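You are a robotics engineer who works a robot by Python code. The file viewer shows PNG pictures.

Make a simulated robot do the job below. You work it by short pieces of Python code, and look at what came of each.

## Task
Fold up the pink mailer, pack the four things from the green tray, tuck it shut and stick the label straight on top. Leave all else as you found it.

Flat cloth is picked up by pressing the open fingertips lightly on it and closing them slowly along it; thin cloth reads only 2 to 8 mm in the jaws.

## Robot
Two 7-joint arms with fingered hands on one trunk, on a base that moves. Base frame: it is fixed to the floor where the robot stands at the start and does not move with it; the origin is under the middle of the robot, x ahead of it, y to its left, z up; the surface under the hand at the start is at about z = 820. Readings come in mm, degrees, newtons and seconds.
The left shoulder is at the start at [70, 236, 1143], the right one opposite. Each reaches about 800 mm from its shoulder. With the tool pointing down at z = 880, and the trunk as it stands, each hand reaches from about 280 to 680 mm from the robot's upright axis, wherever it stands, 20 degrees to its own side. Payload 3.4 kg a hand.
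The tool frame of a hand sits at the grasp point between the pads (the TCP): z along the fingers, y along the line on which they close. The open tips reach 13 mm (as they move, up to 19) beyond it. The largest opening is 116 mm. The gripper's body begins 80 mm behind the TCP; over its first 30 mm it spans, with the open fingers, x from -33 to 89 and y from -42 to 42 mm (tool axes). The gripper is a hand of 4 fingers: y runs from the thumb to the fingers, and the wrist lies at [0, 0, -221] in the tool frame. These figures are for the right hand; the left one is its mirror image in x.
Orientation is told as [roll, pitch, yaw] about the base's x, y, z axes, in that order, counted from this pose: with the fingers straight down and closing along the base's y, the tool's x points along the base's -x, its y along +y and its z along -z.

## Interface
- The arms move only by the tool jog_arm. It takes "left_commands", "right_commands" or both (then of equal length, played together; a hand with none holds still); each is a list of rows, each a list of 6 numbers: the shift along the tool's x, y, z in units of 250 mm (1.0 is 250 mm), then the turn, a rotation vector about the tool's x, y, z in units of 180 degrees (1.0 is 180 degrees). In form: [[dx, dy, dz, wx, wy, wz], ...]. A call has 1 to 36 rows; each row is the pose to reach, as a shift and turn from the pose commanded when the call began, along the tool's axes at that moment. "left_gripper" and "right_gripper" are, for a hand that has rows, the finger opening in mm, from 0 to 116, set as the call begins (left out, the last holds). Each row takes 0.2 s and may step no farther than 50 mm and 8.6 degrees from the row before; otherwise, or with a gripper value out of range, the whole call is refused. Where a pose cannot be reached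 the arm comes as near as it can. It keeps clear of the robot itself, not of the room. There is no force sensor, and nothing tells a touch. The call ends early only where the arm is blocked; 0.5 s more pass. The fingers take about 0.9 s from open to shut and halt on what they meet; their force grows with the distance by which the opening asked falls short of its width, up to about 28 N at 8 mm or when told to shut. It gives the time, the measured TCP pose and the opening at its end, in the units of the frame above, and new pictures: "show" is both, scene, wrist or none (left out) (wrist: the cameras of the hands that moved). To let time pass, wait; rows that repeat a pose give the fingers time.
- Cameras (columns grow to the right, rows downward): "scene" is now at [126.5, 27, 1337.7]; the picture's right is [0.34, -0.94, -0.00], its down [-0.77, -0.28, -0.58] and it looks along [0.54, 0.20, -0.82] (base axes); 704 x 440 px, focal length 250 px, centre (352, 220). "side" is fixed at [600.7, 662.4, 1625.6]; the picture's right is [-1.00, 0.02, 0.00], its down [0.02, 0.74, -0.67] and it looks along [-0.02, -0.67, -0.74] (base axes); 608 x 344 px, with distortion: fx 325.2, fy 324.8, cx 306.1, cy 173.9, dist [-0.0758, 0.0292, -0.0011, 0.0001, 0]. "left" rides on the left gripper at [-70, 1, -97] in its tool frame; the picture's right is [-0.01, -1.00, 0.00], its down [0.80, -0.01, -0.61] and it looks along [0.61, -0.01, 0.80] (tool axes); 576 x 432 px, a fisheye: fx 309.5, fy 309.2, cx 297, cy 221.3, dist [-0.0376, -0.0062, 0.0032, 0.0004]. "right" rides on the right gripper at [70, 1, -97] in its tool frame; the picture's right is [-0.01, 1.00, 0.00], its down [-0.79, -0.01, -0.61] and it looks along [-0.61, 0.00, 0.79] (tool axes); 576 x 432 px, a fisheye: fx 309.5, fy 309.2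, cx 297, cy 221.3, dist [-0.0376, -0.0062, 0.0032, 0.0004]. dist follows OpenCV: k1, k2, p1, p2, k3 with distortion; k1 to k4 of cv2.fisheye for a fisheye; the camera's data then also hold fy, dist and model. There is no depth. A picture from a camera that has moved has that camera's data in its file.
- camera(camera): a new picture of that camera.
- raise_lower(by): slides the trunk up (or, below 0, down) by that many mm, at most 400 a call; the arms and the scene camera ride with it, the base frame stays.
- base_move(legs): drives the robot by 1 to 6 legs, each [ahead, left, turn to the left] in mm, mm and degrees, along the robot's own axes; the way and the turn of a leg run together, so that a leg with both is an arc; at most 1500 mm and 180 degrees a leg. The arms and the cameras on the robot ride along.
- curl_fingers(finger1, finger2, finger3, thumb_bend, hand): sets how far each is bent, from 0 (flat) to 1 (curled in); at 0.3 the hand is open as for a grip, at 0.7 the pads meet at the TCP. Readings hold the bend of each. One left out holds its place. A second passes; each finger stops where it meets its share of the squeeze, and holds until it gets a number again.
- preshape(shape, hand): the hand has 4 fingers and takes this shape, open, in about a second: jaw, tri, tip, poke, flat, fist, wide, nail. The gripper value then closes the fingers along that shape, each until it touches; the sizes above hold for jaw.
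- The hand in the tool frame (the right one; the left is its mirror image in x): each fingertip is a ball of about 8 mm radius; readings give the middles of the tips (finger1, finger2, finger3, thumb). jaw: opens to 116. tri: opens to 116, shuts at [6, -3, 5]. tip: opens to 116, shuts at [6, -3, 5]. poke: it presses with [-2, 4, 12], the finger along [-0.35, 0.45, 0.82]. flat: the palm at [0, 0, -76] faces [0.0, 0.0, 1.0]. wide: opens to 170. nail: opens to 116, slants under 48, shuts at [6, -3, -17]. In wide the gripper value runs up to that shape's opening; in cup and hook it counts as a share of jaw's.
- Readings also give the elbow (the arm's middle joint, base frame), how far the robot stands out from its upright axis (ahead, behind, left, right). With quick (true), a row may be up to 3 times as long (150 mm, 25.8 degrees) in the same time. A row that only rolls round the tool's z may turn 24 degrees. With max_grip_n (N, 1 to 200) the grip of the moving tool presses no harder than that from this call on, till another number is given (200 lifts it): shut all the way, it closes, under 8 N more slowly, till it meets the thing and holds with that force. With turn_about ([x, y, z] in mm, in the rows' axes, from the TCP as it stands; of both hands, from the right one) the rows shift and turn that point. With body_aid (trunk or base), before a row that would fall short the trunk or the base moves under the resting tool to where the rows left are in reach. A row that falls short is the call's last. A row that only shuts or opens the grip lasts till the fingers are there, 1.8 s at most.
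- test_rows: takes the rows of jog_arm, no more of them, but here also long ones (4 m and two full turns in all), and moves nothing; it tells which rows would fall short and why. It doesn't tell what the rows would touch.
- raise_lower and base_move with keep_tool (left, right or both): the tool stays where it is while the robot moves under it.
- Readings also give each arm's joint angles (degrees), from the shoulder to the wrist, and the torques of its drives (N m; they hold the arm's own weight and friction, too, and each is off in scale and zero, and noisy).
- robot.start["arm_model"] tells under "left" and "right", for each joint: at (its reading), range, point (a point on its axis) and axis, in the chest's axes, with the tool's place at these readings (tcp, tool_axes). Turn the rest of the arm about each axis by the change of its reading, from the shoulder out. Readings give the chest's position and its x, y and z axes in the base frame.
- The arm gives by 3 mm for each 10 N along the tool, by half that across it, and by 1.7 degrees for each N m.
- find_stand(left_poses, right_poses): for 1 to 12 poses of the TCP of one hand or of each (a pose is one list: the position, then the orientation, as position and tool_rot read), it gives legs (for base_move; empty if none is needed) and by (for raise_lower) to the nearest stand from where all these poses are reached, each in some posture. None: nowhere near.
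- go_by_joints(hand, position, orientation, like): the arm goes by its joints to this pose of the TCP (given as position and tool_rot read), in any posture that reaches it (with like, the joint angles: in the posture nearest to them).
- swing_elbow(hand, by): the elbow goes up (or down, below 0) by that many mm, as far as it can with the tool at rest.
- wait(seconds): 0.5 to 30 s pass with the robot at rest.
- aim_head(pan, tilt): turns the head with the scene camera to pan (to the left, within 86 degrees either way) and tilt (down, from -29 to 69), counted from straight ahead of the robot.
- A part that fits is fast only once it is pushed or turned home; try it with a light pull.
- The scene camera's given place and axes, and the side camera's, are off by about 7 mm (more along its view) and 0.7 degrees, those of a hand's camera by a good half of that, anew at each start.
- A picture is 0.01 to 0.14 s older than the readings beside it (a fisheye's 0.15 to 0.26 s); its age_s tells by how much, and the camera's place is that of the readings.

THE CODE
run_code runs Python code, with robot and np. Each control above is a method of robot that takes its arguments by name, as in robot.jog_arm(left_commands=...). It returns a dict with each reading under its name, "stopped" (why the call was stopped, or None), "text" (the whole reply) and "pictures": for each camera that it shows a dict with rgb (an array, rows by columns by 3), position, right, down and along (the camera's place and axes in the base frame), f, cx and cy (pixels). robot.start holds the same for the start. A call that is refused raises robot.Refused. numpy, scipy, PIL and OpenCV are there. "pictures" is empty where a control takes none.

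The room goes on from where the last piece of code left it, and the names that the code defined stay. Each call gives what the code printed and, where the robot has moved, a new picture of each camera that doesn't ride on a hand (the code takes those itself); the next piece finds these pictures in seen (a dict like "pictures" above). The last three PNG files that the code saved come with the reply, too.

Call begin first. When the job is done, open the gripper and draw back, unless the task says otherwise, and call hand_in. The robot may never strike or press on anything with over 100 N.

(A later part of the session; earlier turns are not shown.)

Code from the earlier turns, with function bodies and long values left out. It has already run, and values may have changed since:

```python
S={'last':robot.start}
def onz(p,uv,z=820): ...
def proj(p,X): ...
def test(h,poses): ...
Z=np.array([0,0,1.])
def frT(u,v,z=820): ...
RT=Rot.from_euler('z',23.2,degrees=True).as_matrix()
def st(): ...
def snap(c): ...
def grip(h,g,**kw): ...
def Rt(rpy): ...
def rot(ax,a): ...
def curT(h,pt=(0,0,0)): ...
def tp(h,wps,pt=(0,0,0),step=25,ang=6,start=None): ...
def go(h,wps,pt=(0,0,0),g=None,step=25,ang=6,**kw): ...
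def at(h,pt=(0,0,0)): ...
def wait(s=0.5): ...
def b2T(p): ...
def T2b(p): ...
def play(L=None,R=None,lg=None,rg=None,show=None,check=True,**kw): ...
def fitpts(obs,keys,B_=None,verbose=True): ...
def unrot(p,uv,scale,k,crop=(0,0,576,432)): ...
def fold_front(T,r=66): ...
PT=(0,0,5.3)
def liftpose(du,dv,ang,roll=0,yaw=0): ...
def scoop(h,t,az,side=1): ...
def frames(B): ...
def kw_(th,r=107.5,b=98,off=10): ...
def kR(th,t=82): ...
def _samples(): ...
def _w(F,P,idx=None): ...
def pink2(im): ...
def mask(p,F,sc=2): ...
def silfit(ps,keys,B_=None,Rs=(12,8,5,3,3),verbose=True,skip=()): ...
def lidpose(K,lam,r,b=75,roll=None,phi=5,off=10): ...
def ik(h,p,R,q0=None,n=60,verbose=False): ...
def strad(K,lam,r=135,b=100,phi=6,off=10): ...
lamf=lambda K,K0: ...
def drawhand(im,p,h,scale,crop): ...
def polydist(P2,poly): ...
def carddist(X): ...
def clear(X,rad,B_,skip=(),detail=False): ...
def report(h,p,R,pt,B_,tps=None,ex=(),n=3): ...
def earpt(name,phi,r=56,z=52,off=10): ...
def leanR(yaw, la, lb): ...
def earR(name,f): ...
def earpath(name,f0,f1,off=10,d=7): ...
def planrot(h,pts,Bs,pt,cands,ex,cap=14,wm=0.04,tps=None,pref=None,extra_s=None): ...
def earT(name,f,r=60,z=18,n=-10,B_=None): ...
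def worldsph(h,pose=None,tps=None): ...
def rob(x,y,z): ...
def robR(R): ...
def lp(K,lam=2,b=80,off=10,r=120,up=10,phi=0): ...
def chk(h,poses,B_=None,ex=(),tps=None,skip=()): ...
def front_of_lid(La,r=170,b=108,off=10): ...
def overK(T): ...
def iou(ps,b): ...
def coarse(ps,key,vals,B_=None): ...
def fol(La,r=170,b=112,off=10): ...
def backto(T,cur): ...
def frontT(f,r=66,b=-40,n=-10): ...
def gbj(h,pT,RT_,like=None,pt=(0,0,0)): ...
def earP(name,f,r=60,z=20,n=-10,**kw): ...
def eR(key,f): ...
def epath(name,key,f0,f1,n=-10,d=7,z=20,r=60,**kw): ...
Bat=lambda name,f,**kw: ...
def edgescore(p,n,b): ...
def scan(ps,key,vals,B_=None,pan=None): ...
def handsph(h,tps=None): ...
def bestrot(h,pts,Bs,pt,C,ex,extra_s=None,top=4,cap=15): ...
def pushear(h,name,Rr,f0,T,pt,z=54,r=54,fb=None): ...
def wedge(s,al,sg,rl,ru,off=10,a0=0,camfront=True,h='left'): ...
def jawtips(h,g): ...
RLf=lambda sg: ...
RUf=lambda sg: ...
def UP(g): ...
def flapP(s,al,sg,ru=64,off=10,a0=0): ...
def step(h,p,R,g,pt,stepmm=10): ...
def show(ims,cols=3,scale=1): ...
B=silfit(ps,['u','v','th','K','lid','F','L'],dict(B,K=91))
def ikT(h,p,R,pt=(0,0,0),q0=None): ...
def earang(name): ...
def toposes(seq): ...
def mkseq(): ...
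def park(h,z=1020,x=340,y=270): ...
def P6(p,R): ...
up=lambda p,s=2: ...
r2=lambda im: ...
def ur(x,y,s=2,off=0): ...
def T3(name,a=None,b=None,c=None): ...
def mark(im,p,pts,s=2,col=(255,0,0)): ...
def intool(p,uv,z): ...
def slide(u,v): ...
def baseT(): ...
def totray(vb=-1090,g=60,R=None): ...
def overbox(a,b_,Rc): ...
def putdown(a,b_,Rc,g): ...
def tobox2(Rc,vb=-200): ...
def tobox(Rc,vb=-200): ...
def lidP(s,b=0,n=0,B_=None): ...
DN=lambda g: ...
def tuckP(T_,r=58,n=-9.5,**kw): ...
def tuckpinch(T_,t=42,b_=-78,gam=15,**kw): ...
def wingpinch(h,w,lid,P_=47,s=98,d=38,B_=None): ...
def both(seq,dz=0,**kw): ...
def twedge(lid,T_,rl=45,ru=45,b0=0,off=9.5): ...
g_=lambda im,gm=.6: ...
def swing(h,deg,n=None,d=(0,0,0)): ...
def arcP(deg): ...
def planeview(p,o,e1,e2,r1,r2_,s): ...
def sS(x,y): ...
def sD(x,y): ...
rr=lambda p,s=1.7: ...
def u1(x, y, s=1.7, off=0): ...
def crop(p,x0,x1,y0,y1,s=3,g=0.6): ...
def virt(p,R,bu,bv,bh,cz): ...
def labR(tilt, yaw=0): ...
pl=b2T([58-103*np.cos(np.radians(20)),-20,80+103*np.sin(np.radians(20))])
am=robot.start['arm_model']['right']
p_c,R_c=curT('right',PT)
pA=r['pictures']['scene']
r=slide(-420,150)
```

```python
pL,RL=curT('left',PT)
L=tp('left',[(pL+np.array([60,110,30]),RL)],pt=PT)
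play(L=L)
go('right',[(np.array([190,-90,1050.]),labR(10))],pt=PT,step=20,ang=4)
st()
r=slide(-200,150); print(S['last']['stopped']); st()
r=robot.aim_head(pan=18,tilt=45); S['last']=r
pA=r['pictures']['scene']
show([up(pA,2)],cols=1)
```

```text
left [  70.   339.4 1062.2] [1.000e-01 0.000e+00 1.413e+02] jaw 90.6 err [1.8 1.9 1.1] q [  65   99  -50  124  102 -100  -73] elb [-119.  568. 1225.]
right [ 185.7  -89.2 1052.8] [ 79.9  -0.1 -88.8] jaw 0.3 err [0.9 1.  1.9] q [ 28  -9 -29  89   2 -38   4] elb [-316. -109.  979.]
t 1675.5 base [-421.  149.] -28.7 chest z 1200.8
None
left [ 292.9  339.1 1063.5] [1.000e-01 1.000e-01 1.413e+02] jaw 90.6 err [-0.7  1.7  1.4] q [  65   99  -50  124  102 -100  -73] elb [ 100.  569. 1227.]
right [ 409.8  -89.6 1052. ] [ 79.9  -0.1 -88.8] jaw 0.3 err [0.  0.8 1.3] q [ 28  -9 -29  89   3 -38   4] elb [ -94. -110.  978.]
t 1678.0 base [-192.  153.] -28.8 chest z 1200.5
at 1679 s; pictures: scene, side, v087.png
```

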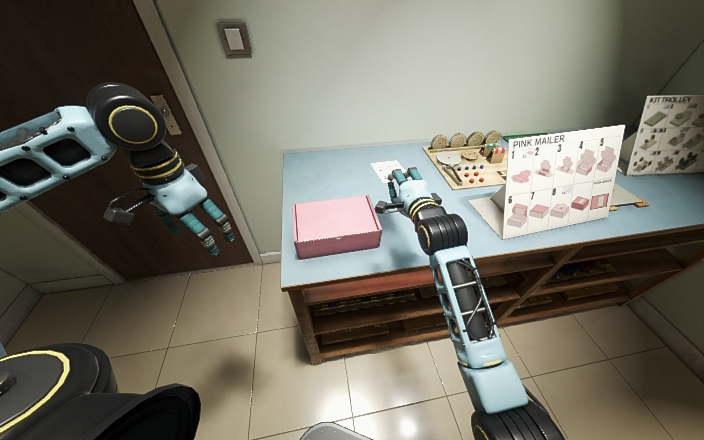

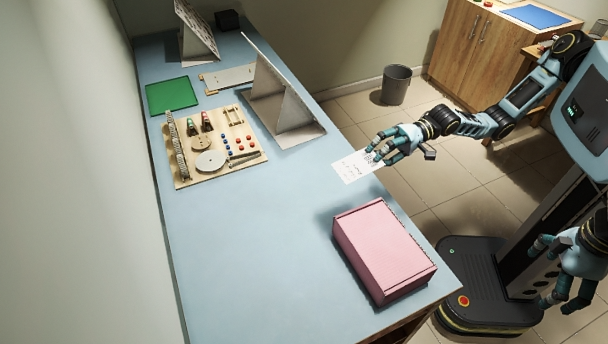

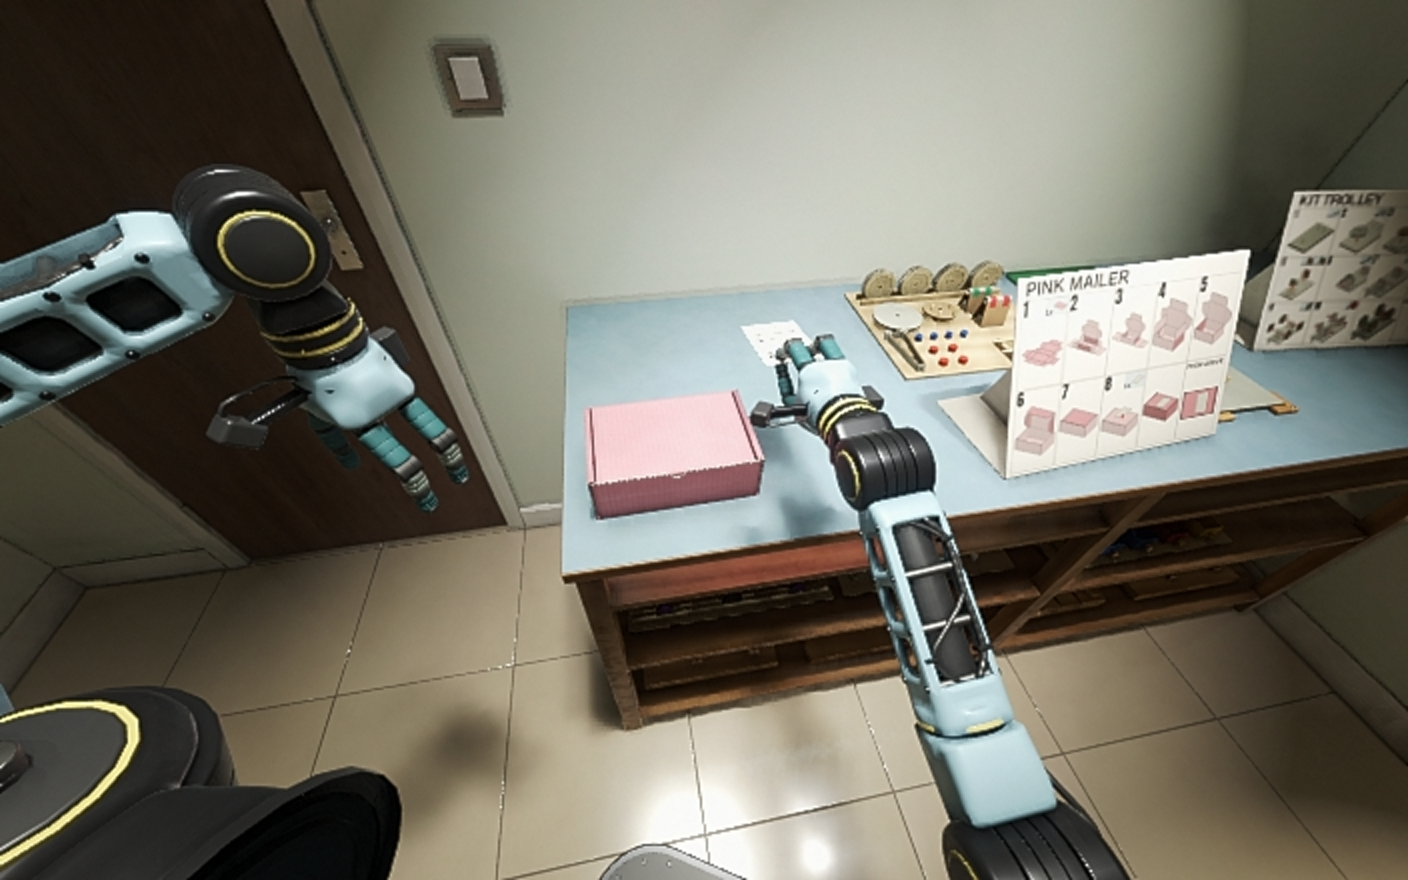

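```python
hov=pl+np.array([0,0,45.])
Rr=tp('right',[(np.array([hov[0],hov[1],1030]),labR(20)),(hov,labR(20))],pt=PT,step=15,ang=3)
print(test('right',Rr))
play(R=Rr)
Ll=tp('left',[(np.array([470,200,1040.]),leanR(90+B['th'],0,0))],pt=PT,step=20,ang=5)
print(test('left',Ll))
st()
```

```text
every row is in reach
right fingertips at the last pose, as now bent (base frame): [[358.0, 226.0, 987.0], [374.0, 191.0, 987.0], [371.0, 190.0, 977.0], [356.0, 225.0, 976.0]]
every row is in reach
left fingertips at the last pose, as now bent (base frame): [[297.0, 364.0, 1041.0], [313.0, 329.0, 1040.0], [409.0, 373.0, 1040.0], [393.0, 408.0, 1040.0]]
left [ 294.1  339.1 1062.8] [1.000e-01 0.000e+00 1.413e+02] jaw 90.6 err [0.5 1.7 0.7] q [  65   99  -50  124  102 -100  -72] elb [ 102.  573. 1224.]
right [412.5  49.1 983.4] [ 70.1  -0.1 -88.6] jaw 0.3 err [-0.8  1.6  0.1] q [ 38 -12 -56  76 -15 -46  42] elb [ -60. -100. 1003.]
t 1683.1 base [-192.  153.] -28.8 chest z 1200.4
at 1683 s; pictures: scene, side
```

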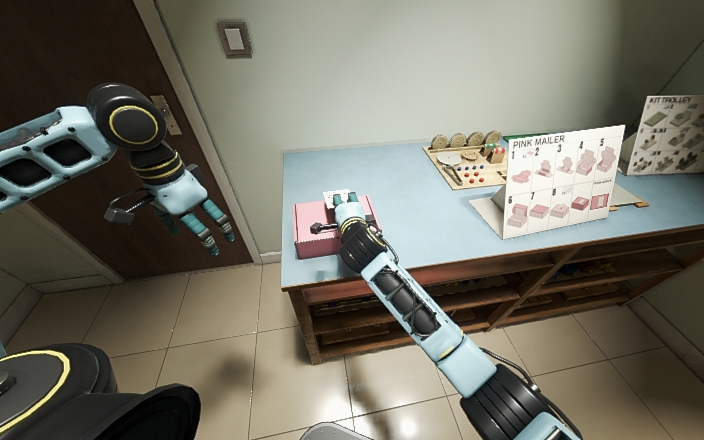

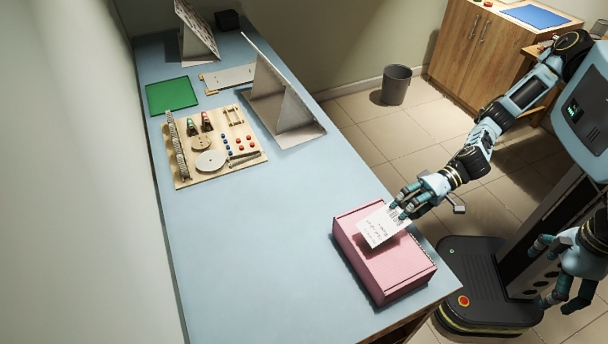

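```python
go('left',[(np.array([490,260,1040.]),leanR(90+B['th'],0,0)),(np.array([490,150,1010.]),leanR(90+B['th'],0,0))],pt=PT,step=20,ang=5,g=110)
st()
wait(0.5)
pL1=snap('left'); pR1=snap('right')
show([up(pL1,2),up(pR1,2)],cols=1)
```

```text
left [ 489.2  148.6 1015.8] [ 0.   0.1 91.5] jaw 111.0 err [-0.8 -1.4  0.5] q [  78   35  -57   56   67 -106 -135] elb [ 252.  332. 1167.]
right [412.2  48.7 983.5] [ 70.1  -0.1 -88.6] jaw 0.3 err [-1.1  1.2  0.2] q [ 38 -12 -56  76 -15 -46  42] elb [ -60. -103. 1005.]
t 1687.7 base [-192.  153.] -28.8 chest z 1200.2
at 1688 s; pictures: scene, side, v088.png
```

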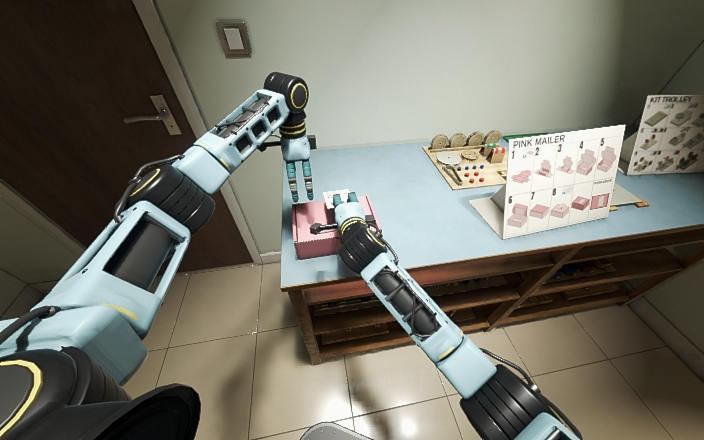

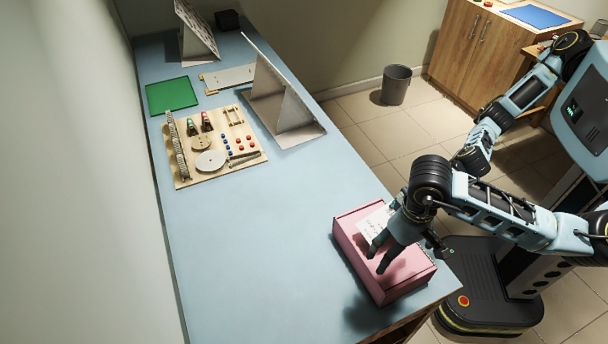

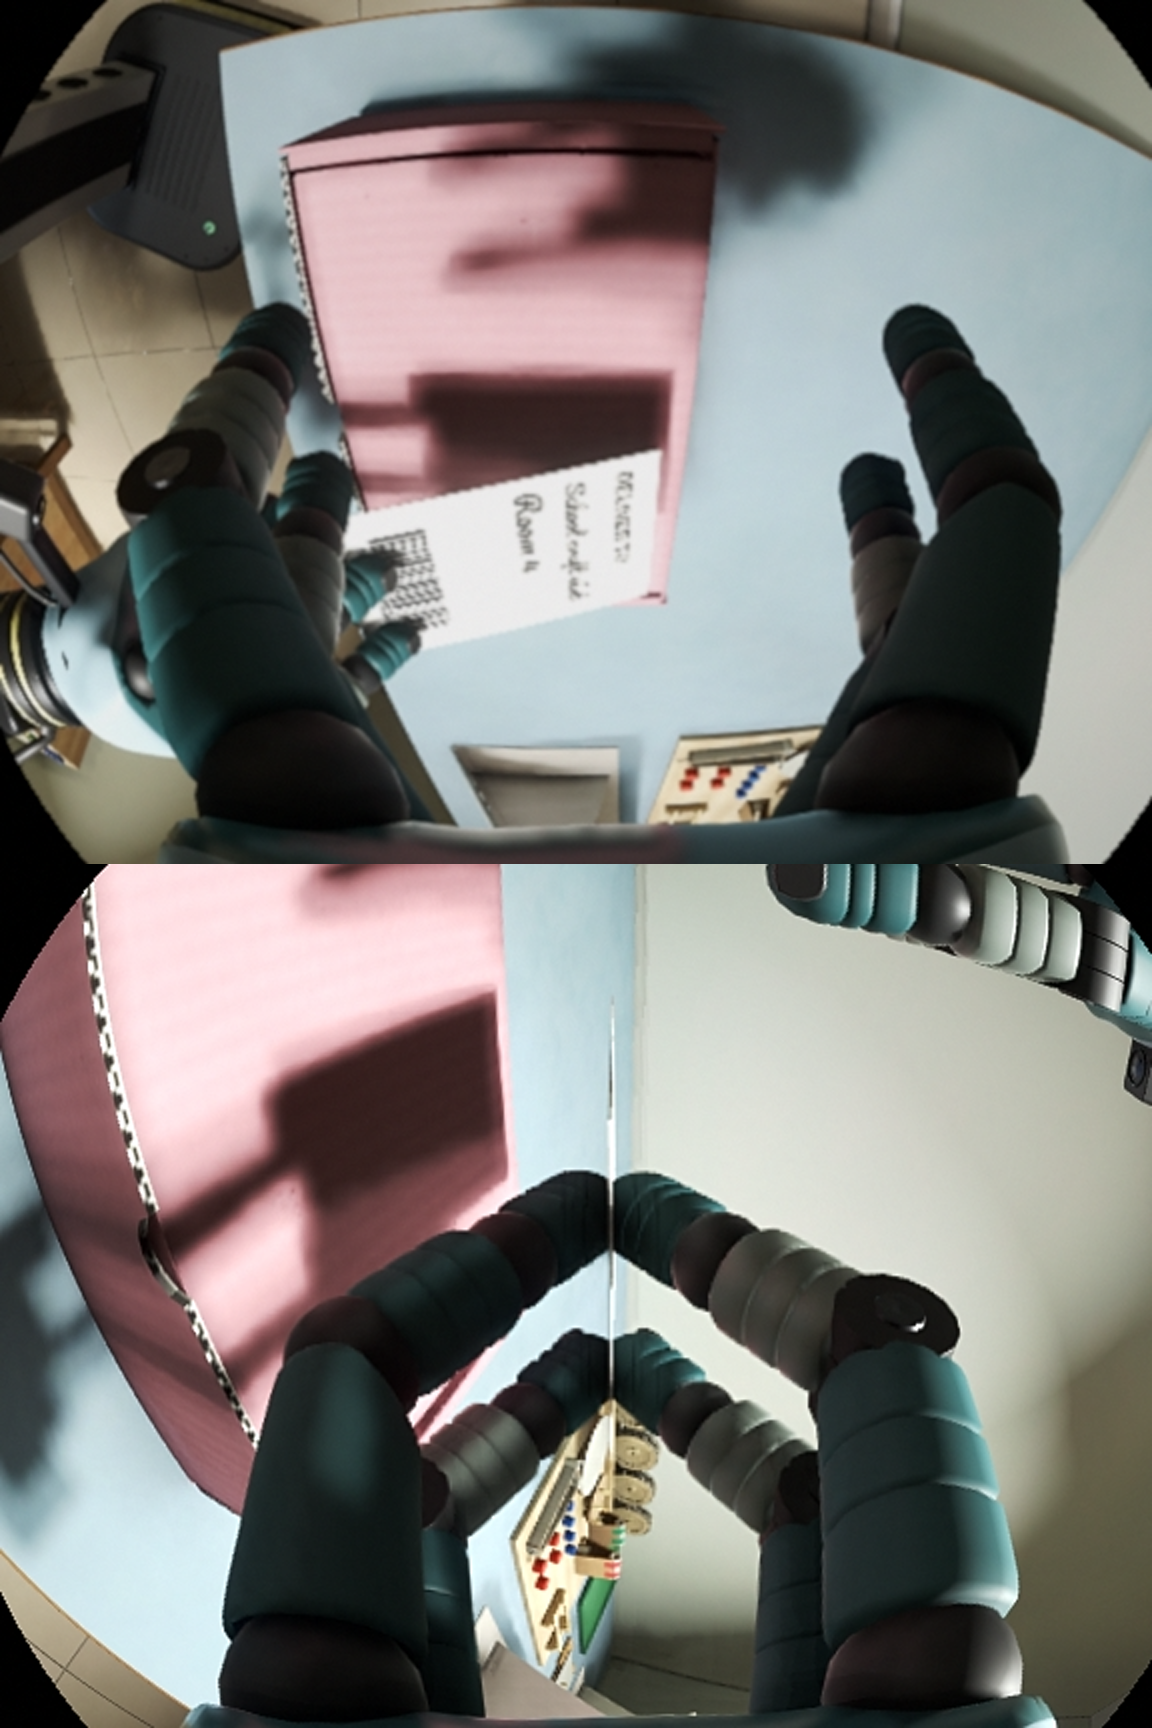

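```python
import cv2
print(proj(pL1, at('right',PT)), proj(pL1, frT(at('right',PT))))
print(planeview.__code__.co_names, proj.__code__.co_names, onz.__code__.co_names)
```

```text
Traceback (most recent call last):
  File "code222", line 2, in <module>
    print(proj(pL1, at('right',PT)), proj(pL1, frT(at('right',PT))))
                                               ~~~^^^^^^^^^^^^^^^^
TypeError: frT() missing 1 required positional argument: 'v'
at 1688 s; pictures: none, as the robot has not moved
```

```python
import cv2
print(proj(pL1, at('right',PT)), proj(pL1, RT@at('right',PT)))
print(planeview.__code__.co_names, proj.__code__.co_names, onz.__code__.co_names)
print(onz(pL1,(190,310),980))
```

```text
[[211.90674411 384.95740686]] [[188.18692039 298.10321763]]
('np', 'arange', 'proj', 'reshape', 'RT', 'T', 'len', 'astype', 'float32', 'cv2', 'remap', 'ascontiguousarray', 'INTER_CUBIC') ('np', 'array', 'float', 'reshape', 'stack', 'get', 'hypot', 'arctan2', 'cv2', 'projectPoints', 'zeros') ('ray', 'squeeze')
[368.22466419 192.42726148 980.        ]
at 1688 s; pictures: none, as the robot has not moved
```

```python
def rect(p,o,e1,e2,r1,r2,s=4,grid=10,g=1.0,lines=None):
    # rows: e1 decreasing downward ; cols: e2 decreasing rightward (T frame vectors)
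    A=np.arange(r1[1],r1[0],-1/s); Bc=np.arange(r2[1],r2[0],-1/s)
    P=o[None,None,:]+A[:,None,None]*e1[None,None,:]+Bc[None,:,None]*e2[None,None,:]
    uv=proj(p,P.reshape(-1,3)@RT.T).reshape(len(A),len(Bc),2).astype(np.float32)
    im=cv2.remap(np.ascontiguousarray(p['rgb']),uv[...,0],uv[...,1],cv2.INTER_CUBIC)
    raw=im.copy()
    im=(255*(im/255.)**g).astype(np.uint8)
    if grid:
        for a in range(int(np.ceil(r1[0]/grid))*grid,int(r1[1])+1,grid):
            y=int(round((r1[1]-a)*s)); cv2.line(im,(0,y),(8,y),(255,255,0),1)
            if a%(2*grid)==0: cv2.putText(im,str(a),(10,y+4),0,0.4,(255,255,0),1)
        for b in range(int(np.ceil(r2[0]/grid))*grid,int(r2[1])+1,grid):
            x=int(round((r2[1]-b)*s)); cv2.line(im,(x,0),(x,8),(255,255,0),1)
            if b%(2*grid)==0: cv2.putText(im,str(b),(x-10,20),0,0.4,(255,255,0),1)
    for (a0,b0,a1,b1) in (lines or []):
        cv2.line(im,(int(round((r2[1]-b0)*s)),int(round((r1[1]-a0)*s))),(int(round((r2[1]-b1)*s)),int(round((r1[1]-a1)*s))),(0,255,0),1)
    return im,raw,A,Bc
def boxl(a0,a1,b0,b1): return [(a0,b0,a0,b1),(a1,b0,a1,b1),(a0,b0,a1,b0),(a0,b1,a1,b1)]
from scipy.spatial.transform import Rotation as Ro
def measR(h):
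    r=S['last'][h+'_tool_rot']; 
    return Rt([r[0],r[1],r[2]-23.2])
Rm=measR('right'); print(Rm.round(3)); print(curT('right')[1].round(3))
pm=at('right',PT)
imL,rawL,A1,B1=rect(pL1,pm,Rm[:,2],Rm[:,0],(-30,125),(-60,60),s=5,lines=boxl(-13,103,-38.5,38.5))
Rb=rot(Z,B['th'])
imB,rawB,A2,B2=rect(pL1,b2T([0,0,80.5]),Rb[:,0],Rb[:,1],(-100,100),(-140,140),s=4,lines=boxl(-76.5,76.5,-108.5,108.5))
show([imL,imB],cols=2)
```

```text
[[-0.024  0.34   0.94 ]
 [ 1.     0.01   0.022]
 [-0.002  0.94  -0.34 ]]
[[-0.024  0.342  0.939]
 [ 1.     0.008  0.022]
 [-0.     0.94  -0.342]]
at 1688 s; pictures: none, as the robot has not moved
```

View /workdir/runs/start0/v089.png

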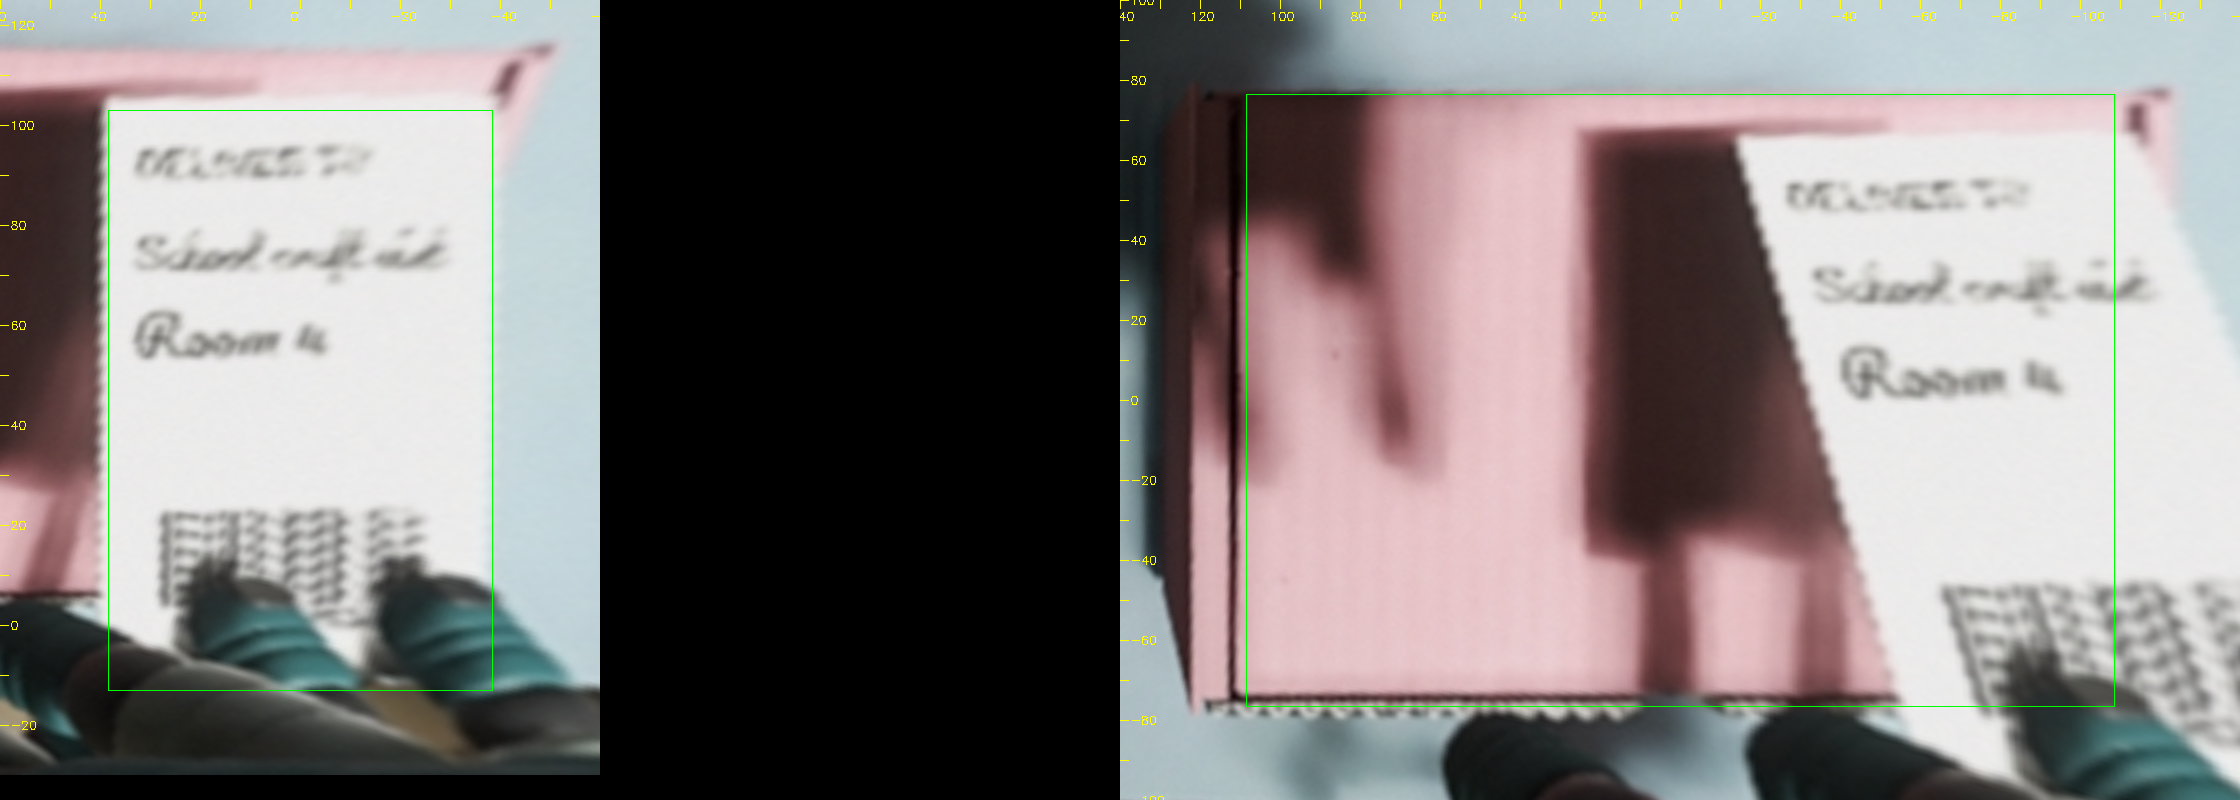

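```python
FE=np.array([0.5,0,5.3+105.5])   # far end centre in the right tool frame
tgt=b2T([58.5,-20,80.8])
go('right',[(tgt+np.array([0,0,6.]),labR(19))],pt=FE,step=8,ang=2)
wait(0.5)
print(T2b(at('right',FE)), S['last']['right_tool_rot'])
pL2=snap('left'); pR2=snap('right')
Rm=measR('right'); pm=at('right',PT)
imL,rawL,A1,B1=rect(pL2,pm,Rm[:,2],Rm[:,0],(-30,125),(-60,60),s=5,lines=boxl(-11,105.5,-38,39))
imB,rawB,A2,B2=rect(pL2,b2T([0,0,80.5]),Rb[:,0],Rb[:,1],(-100,100),(-140,140),s=4,lines=boxl(-76.5,76.5,-108.5,108.5)+boxl(-58,58.5,-58.5,18.5))
show([imL,imB,up(pR2,2)],cols=2)
```

```text
[ 57.78059229 -19.43185109  86.39502548] [70.6, -0.2, -65.3]
at 1690 s; pictures: scene, side
```

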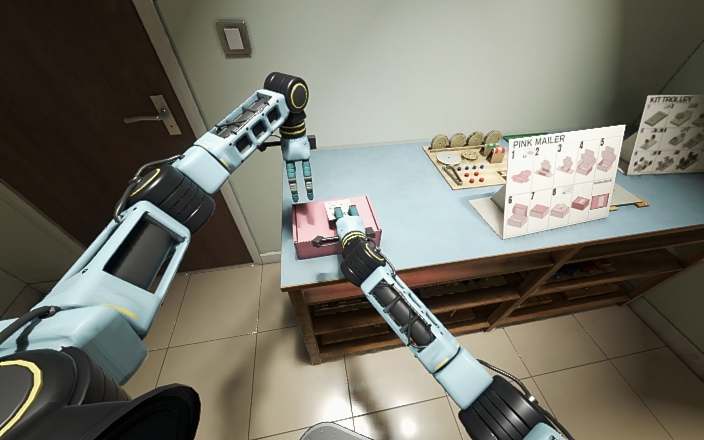

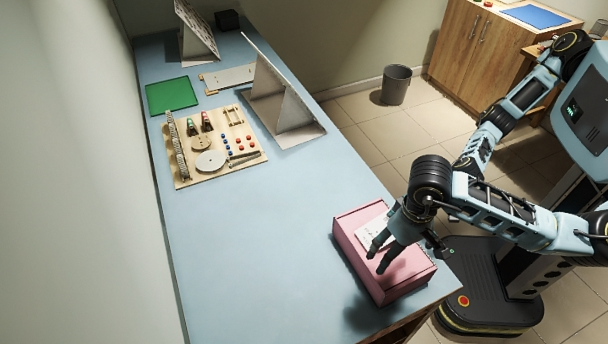

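View /workdir/runs/start0/v090.png

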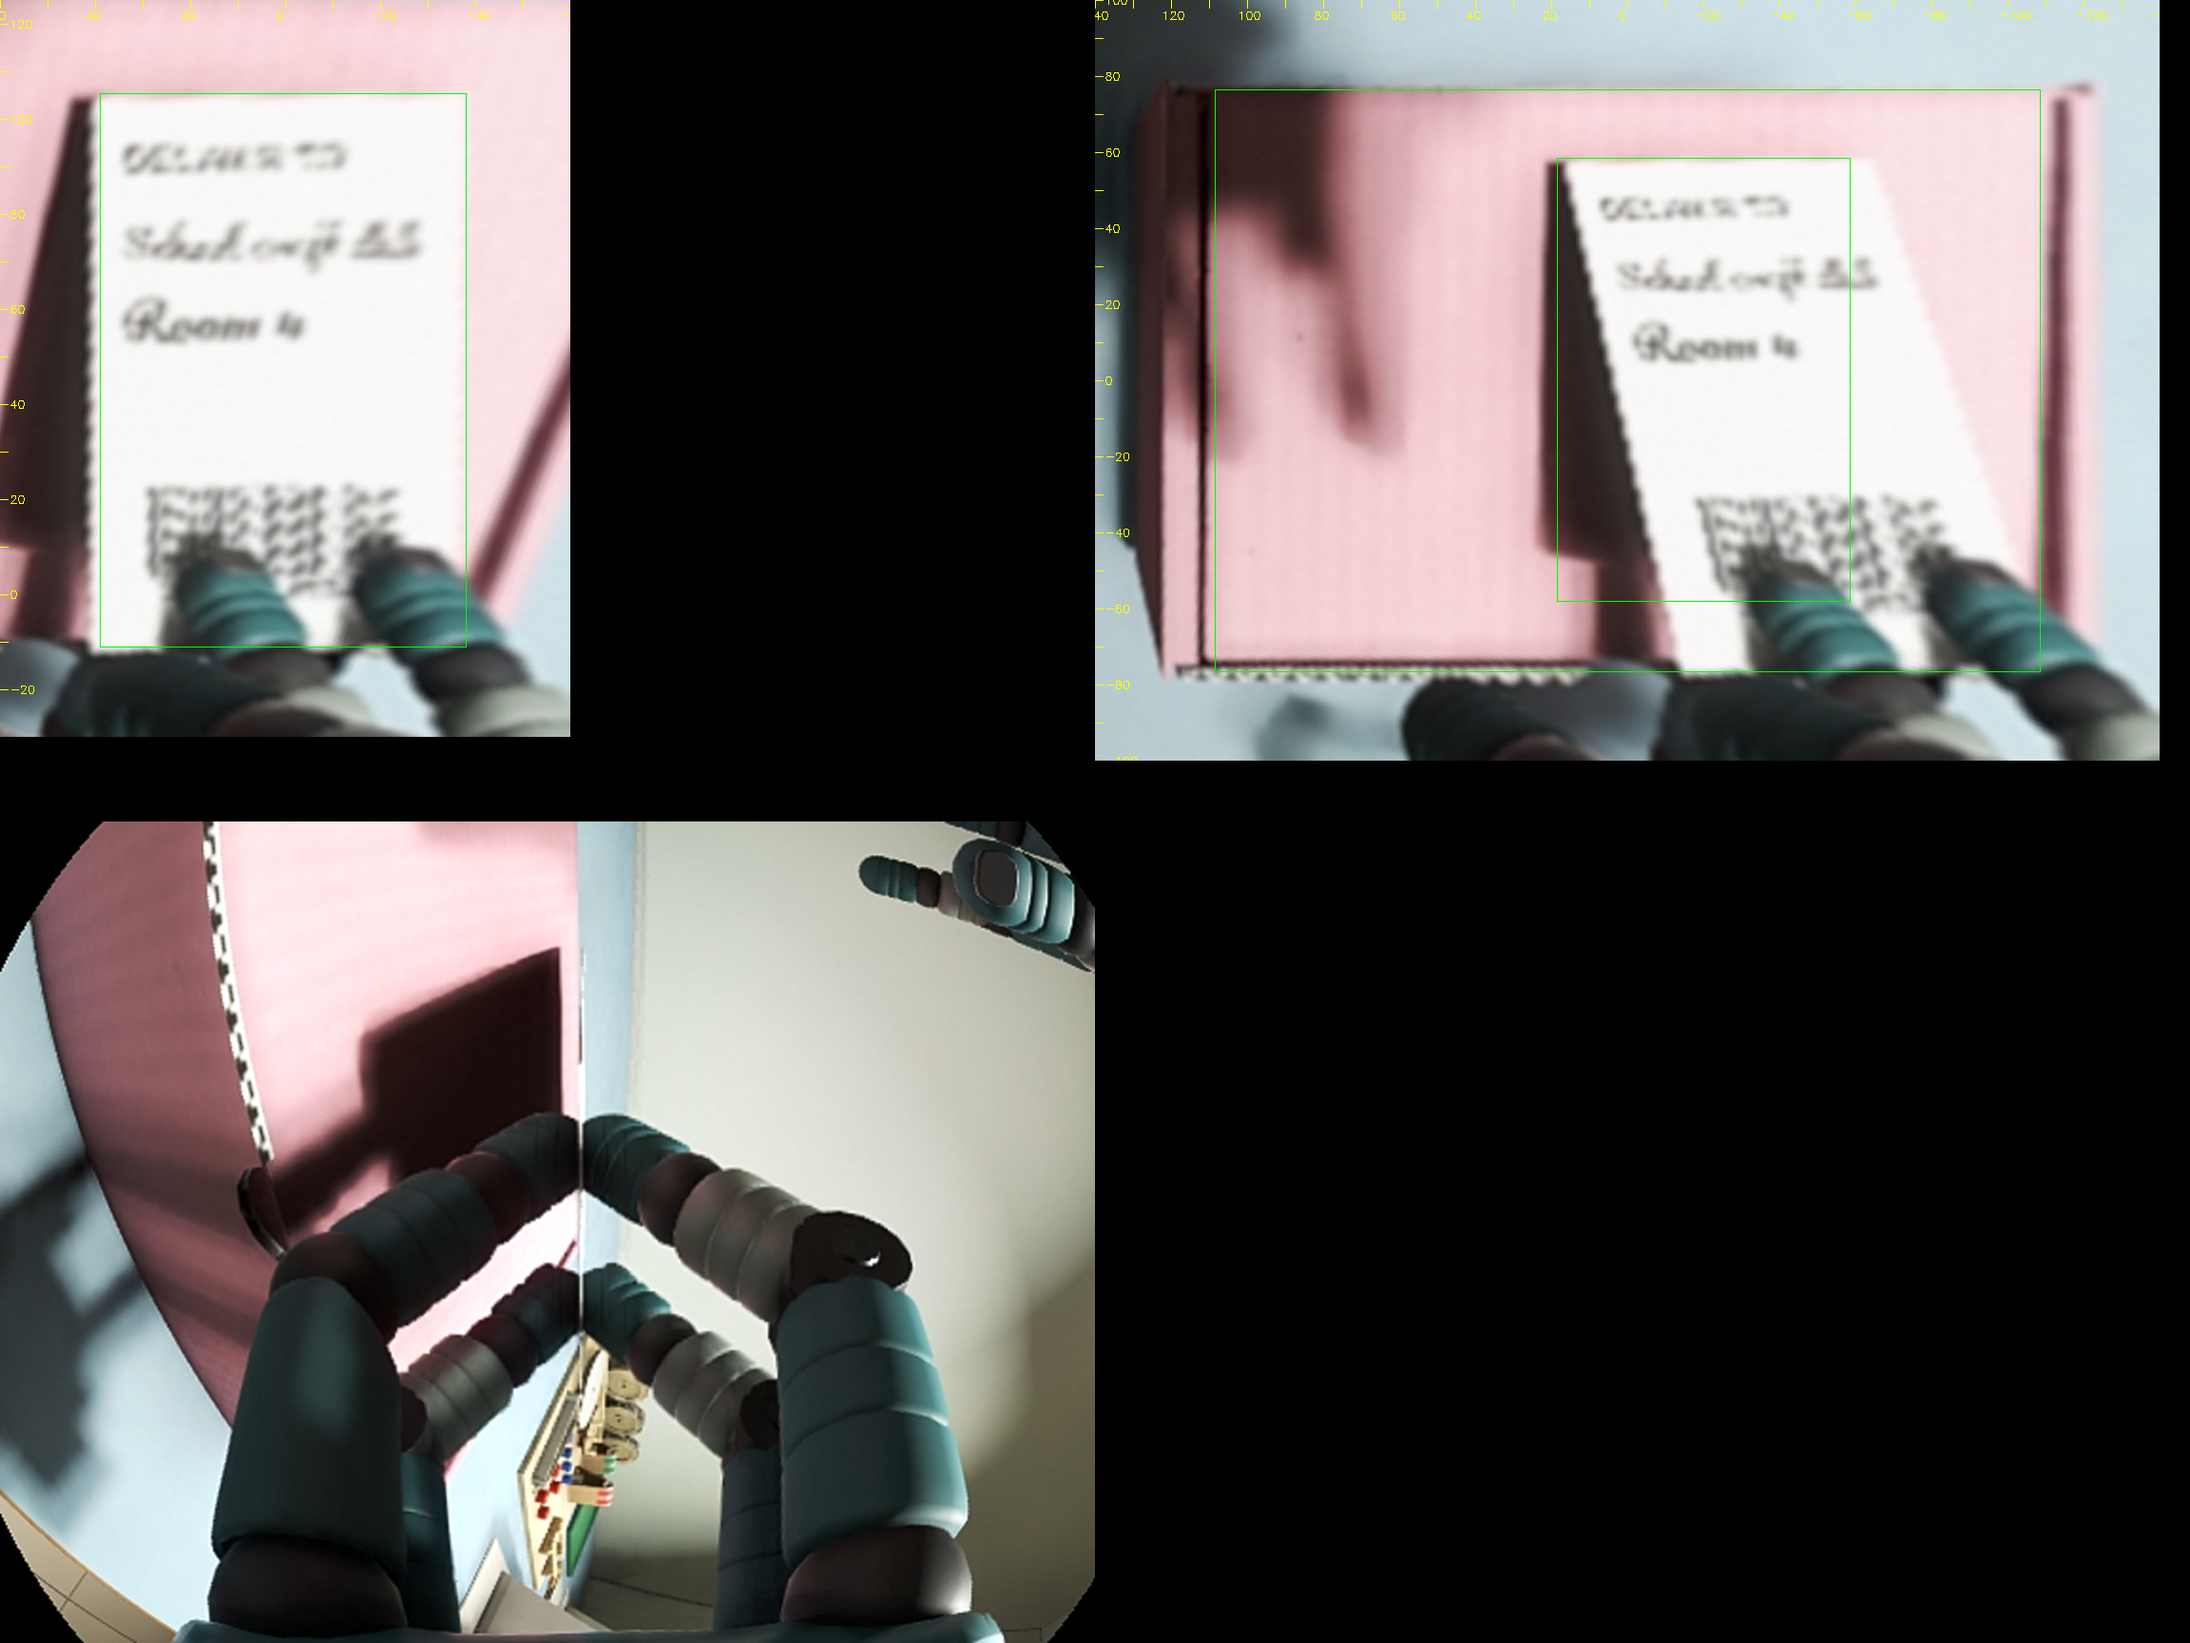

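```python
go('right',[(tgt+np.array([0,0,-1.5]),labR(19))],pt=FE,step=2.5,ang=2)
wait(0.5)
print(T2b(at('right',FE)), S['last']['right_tool_rot'])
pL3=snap('left'); pR3=snap('right')
imB,rawB,A2,B2=rect(pL3,b2T([0,0,80.5]),Rb[:,0],Rb[:,1],(-100,100),(-140,140),s=4,lines=boxl(-76.5,76.5,-108.5,108.5)+boxl(-58,58.5,-58.5,18.5))
show([imB,crop(pR3,200,400,0,266,s=3,g=1)],cols=2)
```

```text
[ 59.31251796 -19.31921299  78.94343935] [70.9, -0.1, -65.3]
at 1692 s; pictures: scene, side
```

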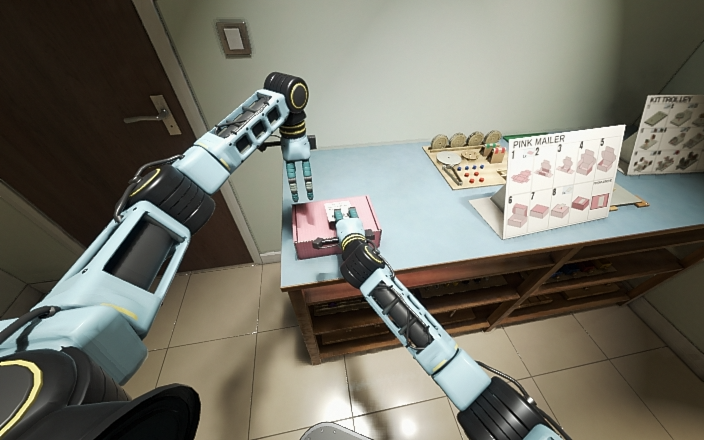

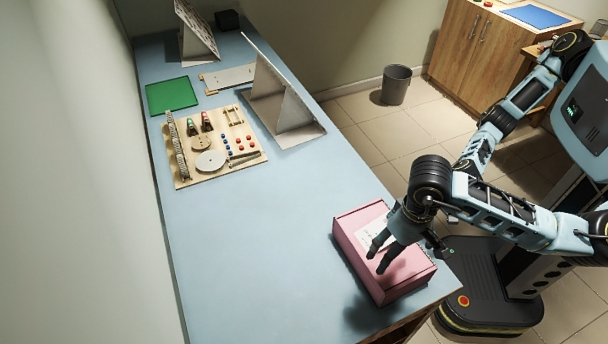

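View /workdir/runs/start0/v091.png

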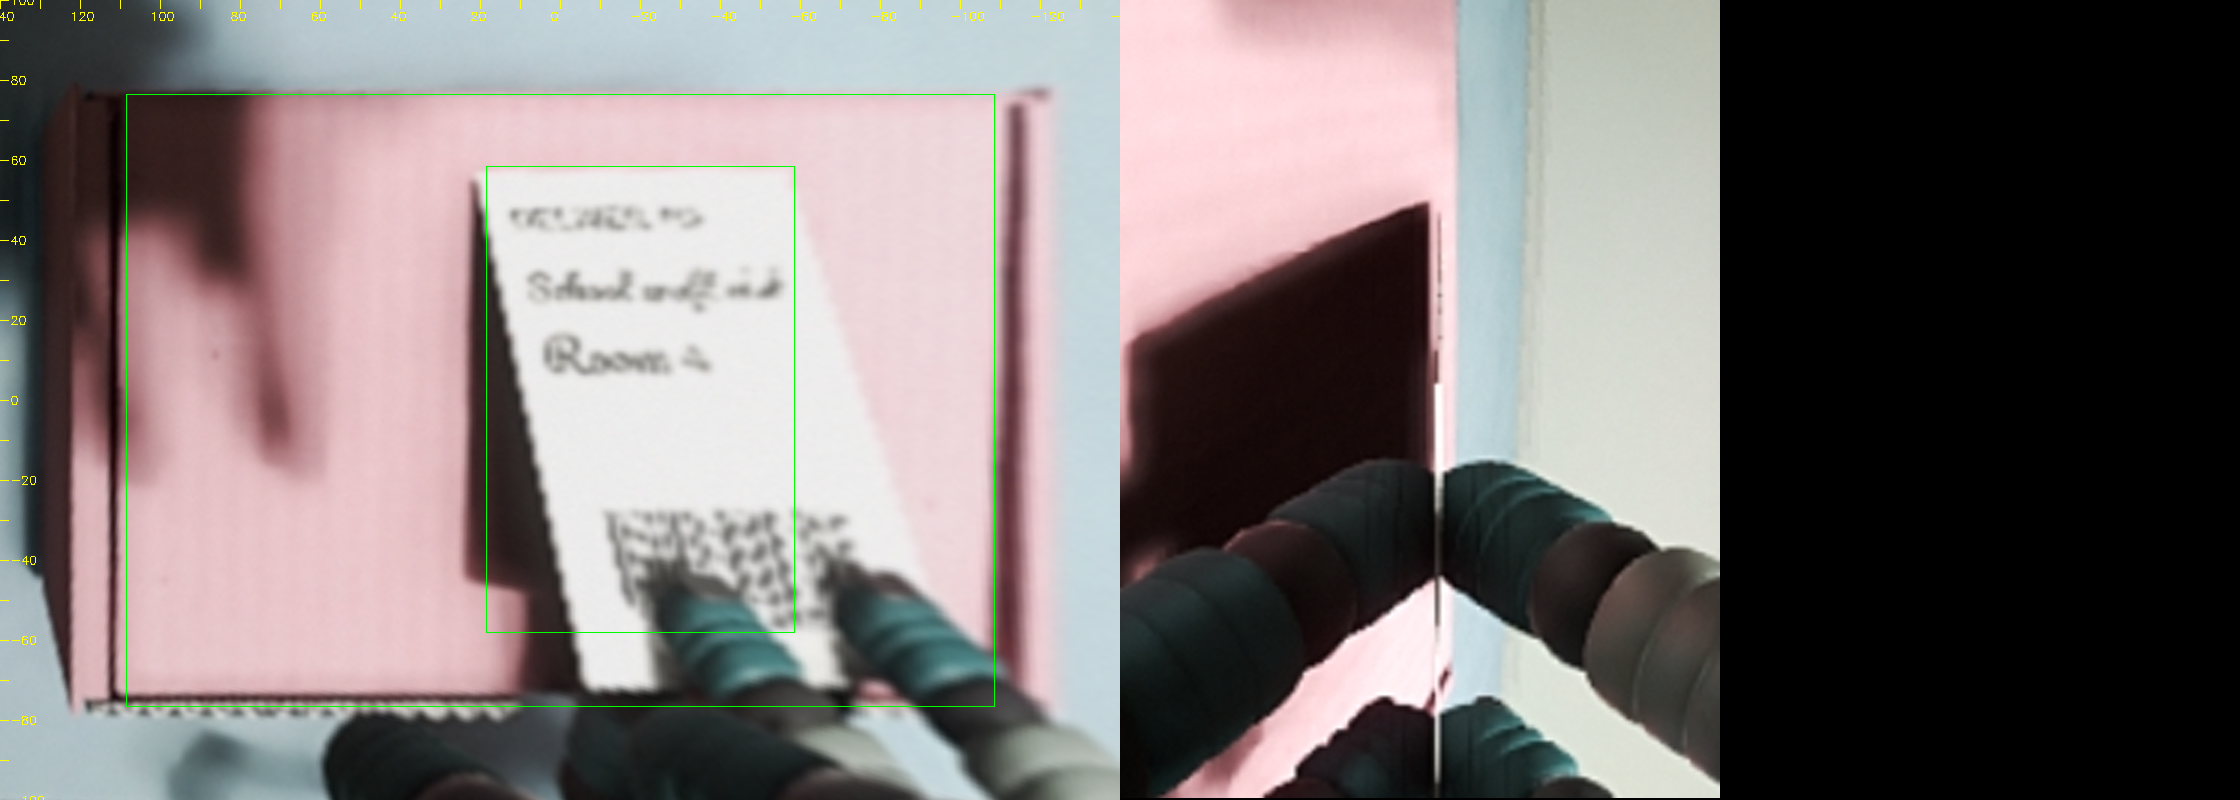

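```python
go('right',[(tgt+np.array([0,-0.7,-4.5]),labR(19))],pt=FE,step=1.5,ang=2)
wait(0.5)
print(T2b(at('right',FE)), S['last']['right_tool_rot'])
pL4=snap('left'); pR4=snap('right')
imB,rawB,A2,B2=rect(pL4,b2T([0,0,80.5]),Rb[:,0],Rb[:,1],(-100,100),(-140,140),s=4,lines=boxl(-76.5,76.5,-108.5,108.5)+boxl(-58,58.5,-58.5,18.5))
RLp=rot(Z,B['th'])@rot(np.array([0,1.,0]),-15)@leanR(90,0,0)
print(RLp.round(2))
Ll=tp('left',[(b2T([55,-20,150]),RLp),(b2T([53,-20,88]),RLp)],pt=UP(0),step=20,ang=5)
print(test('left',Ll))
show([imB,crop(pR4,200,400,0,266,s=3,g=1)],cols=2)
```

```text
[ 59.75688388 -20.44857841  76.74425679] [70.9, 0.0, -65.3]
[[ 0.02 -0.97  0.26]
 [-1.   -0.02  0.01]
 [-0.   -0.26 -0.97]]
every row is in reach
left fingertips at the last pose, as now bent (base frame): [[393.0, 242.0, 896.0], [409.0, 207.0, 895.0], [519.0, 258.0, 928.0], [503.0, 292.0, 928.0]]
at 1693 s; pictures: scene, side
```

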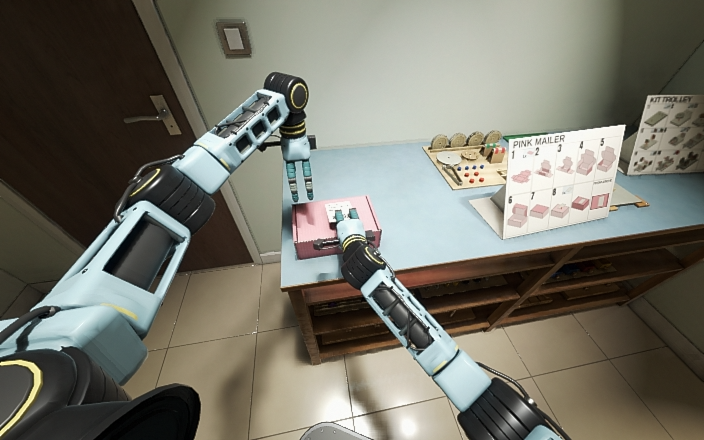

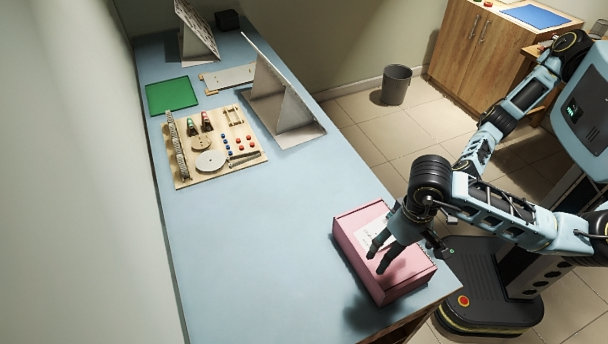

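View /workdir/runs/start0/v092.png

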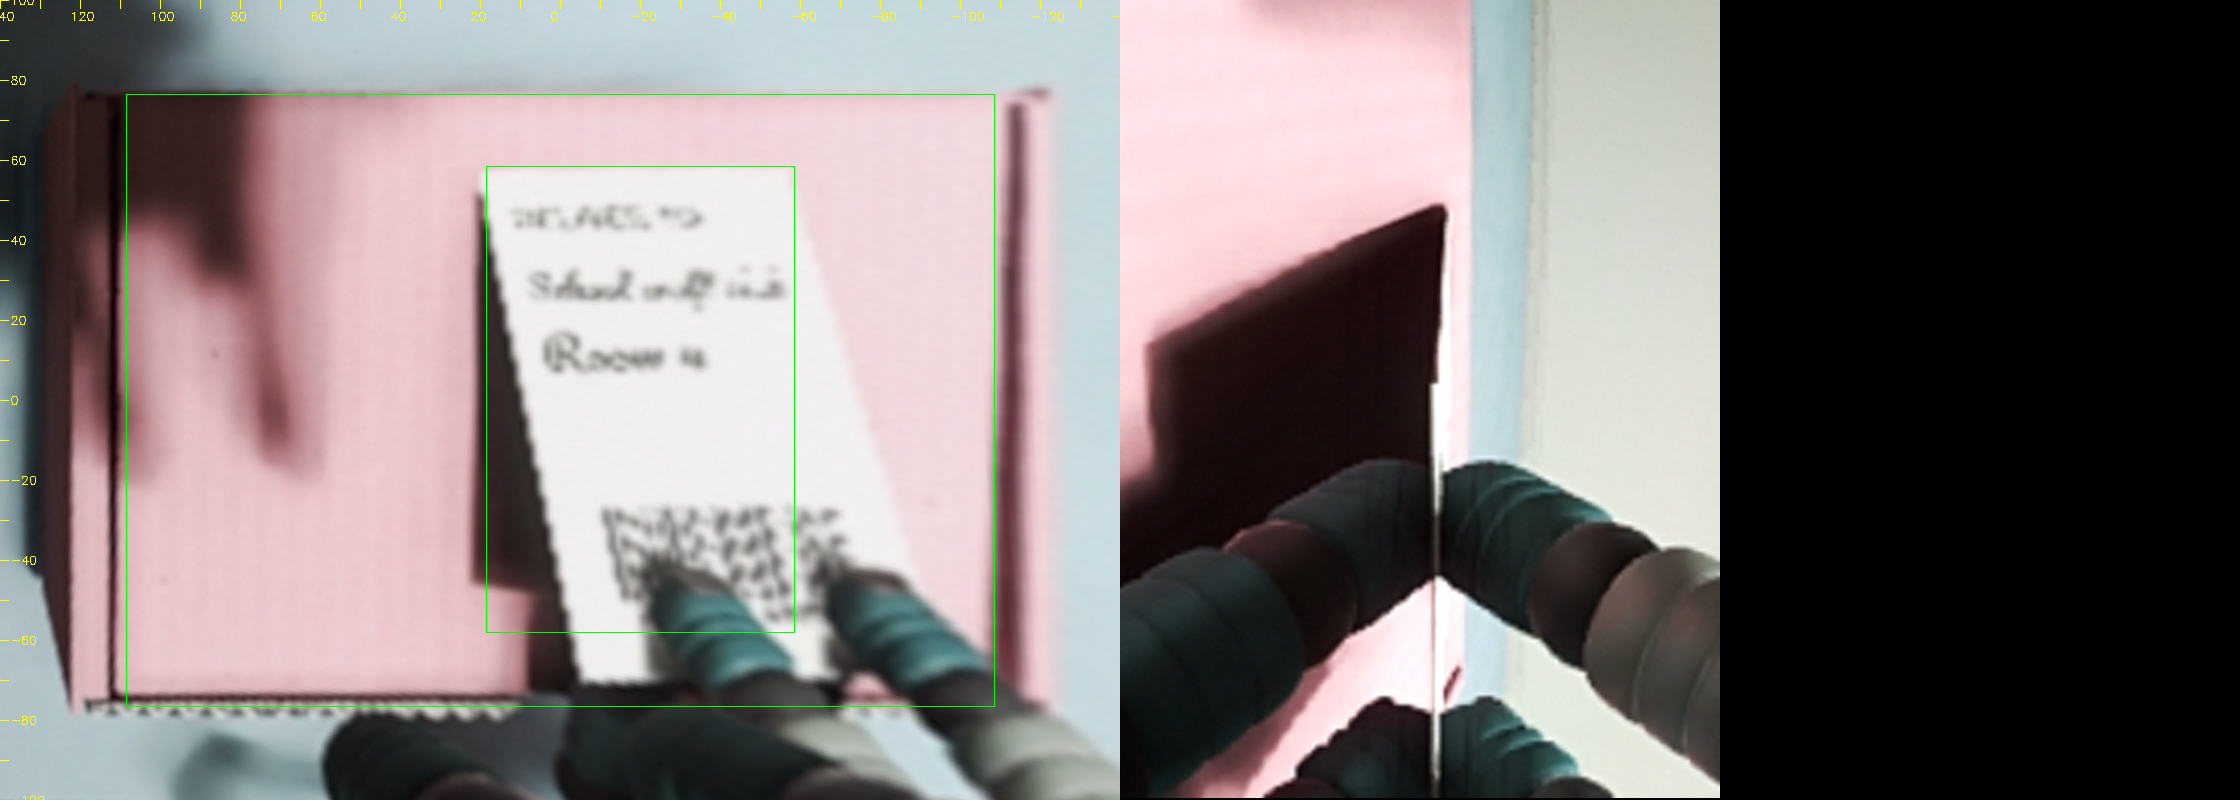

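```python
grip('left',0,max_grip_n=25)
go('left',[(b2T([55,-20,150]),RLp),(b2T([52,-20,98]),RLp)],pt=UP(0),step=15,ang=4)
wait(0.5)
st(); print(S['last']['left_fingertips']); print(T2b(at('left',UP(0))))
pL5=snap('left'); pR5=snap('right')
show([up(pL5,2),up(pR5,2)],cols=1)
```

```text
left [514.5  49.4 926.3] [-14.9   0.1  91.5] jaw 0.0 err [-0.9 -0.5 -0.2] q [  74   21  -65   46   55  -83 -128] elb [ 236.  267. 1142.]
right [412.2  46.3 934.4] [ 70.9   0.  -88.5] jaw 0.3 err [1.3 0.  0.7] q [ 33 -12 -56  70 -23 -38  47] elb [-73. -97. 995.]
t 1701.2 base [-192.  153.] -28.8 chest z 1202.8
[[-18.8, 6.0, 4.6], [18.4, 4.2, 3.9], [19.1, -4.9, 3.5], [-18.4, -2.4, 3.7]]
[ 51.0498888  -20.5131104   97.82115537]
at 1701 s; pictures: scene, side, v093.png
```

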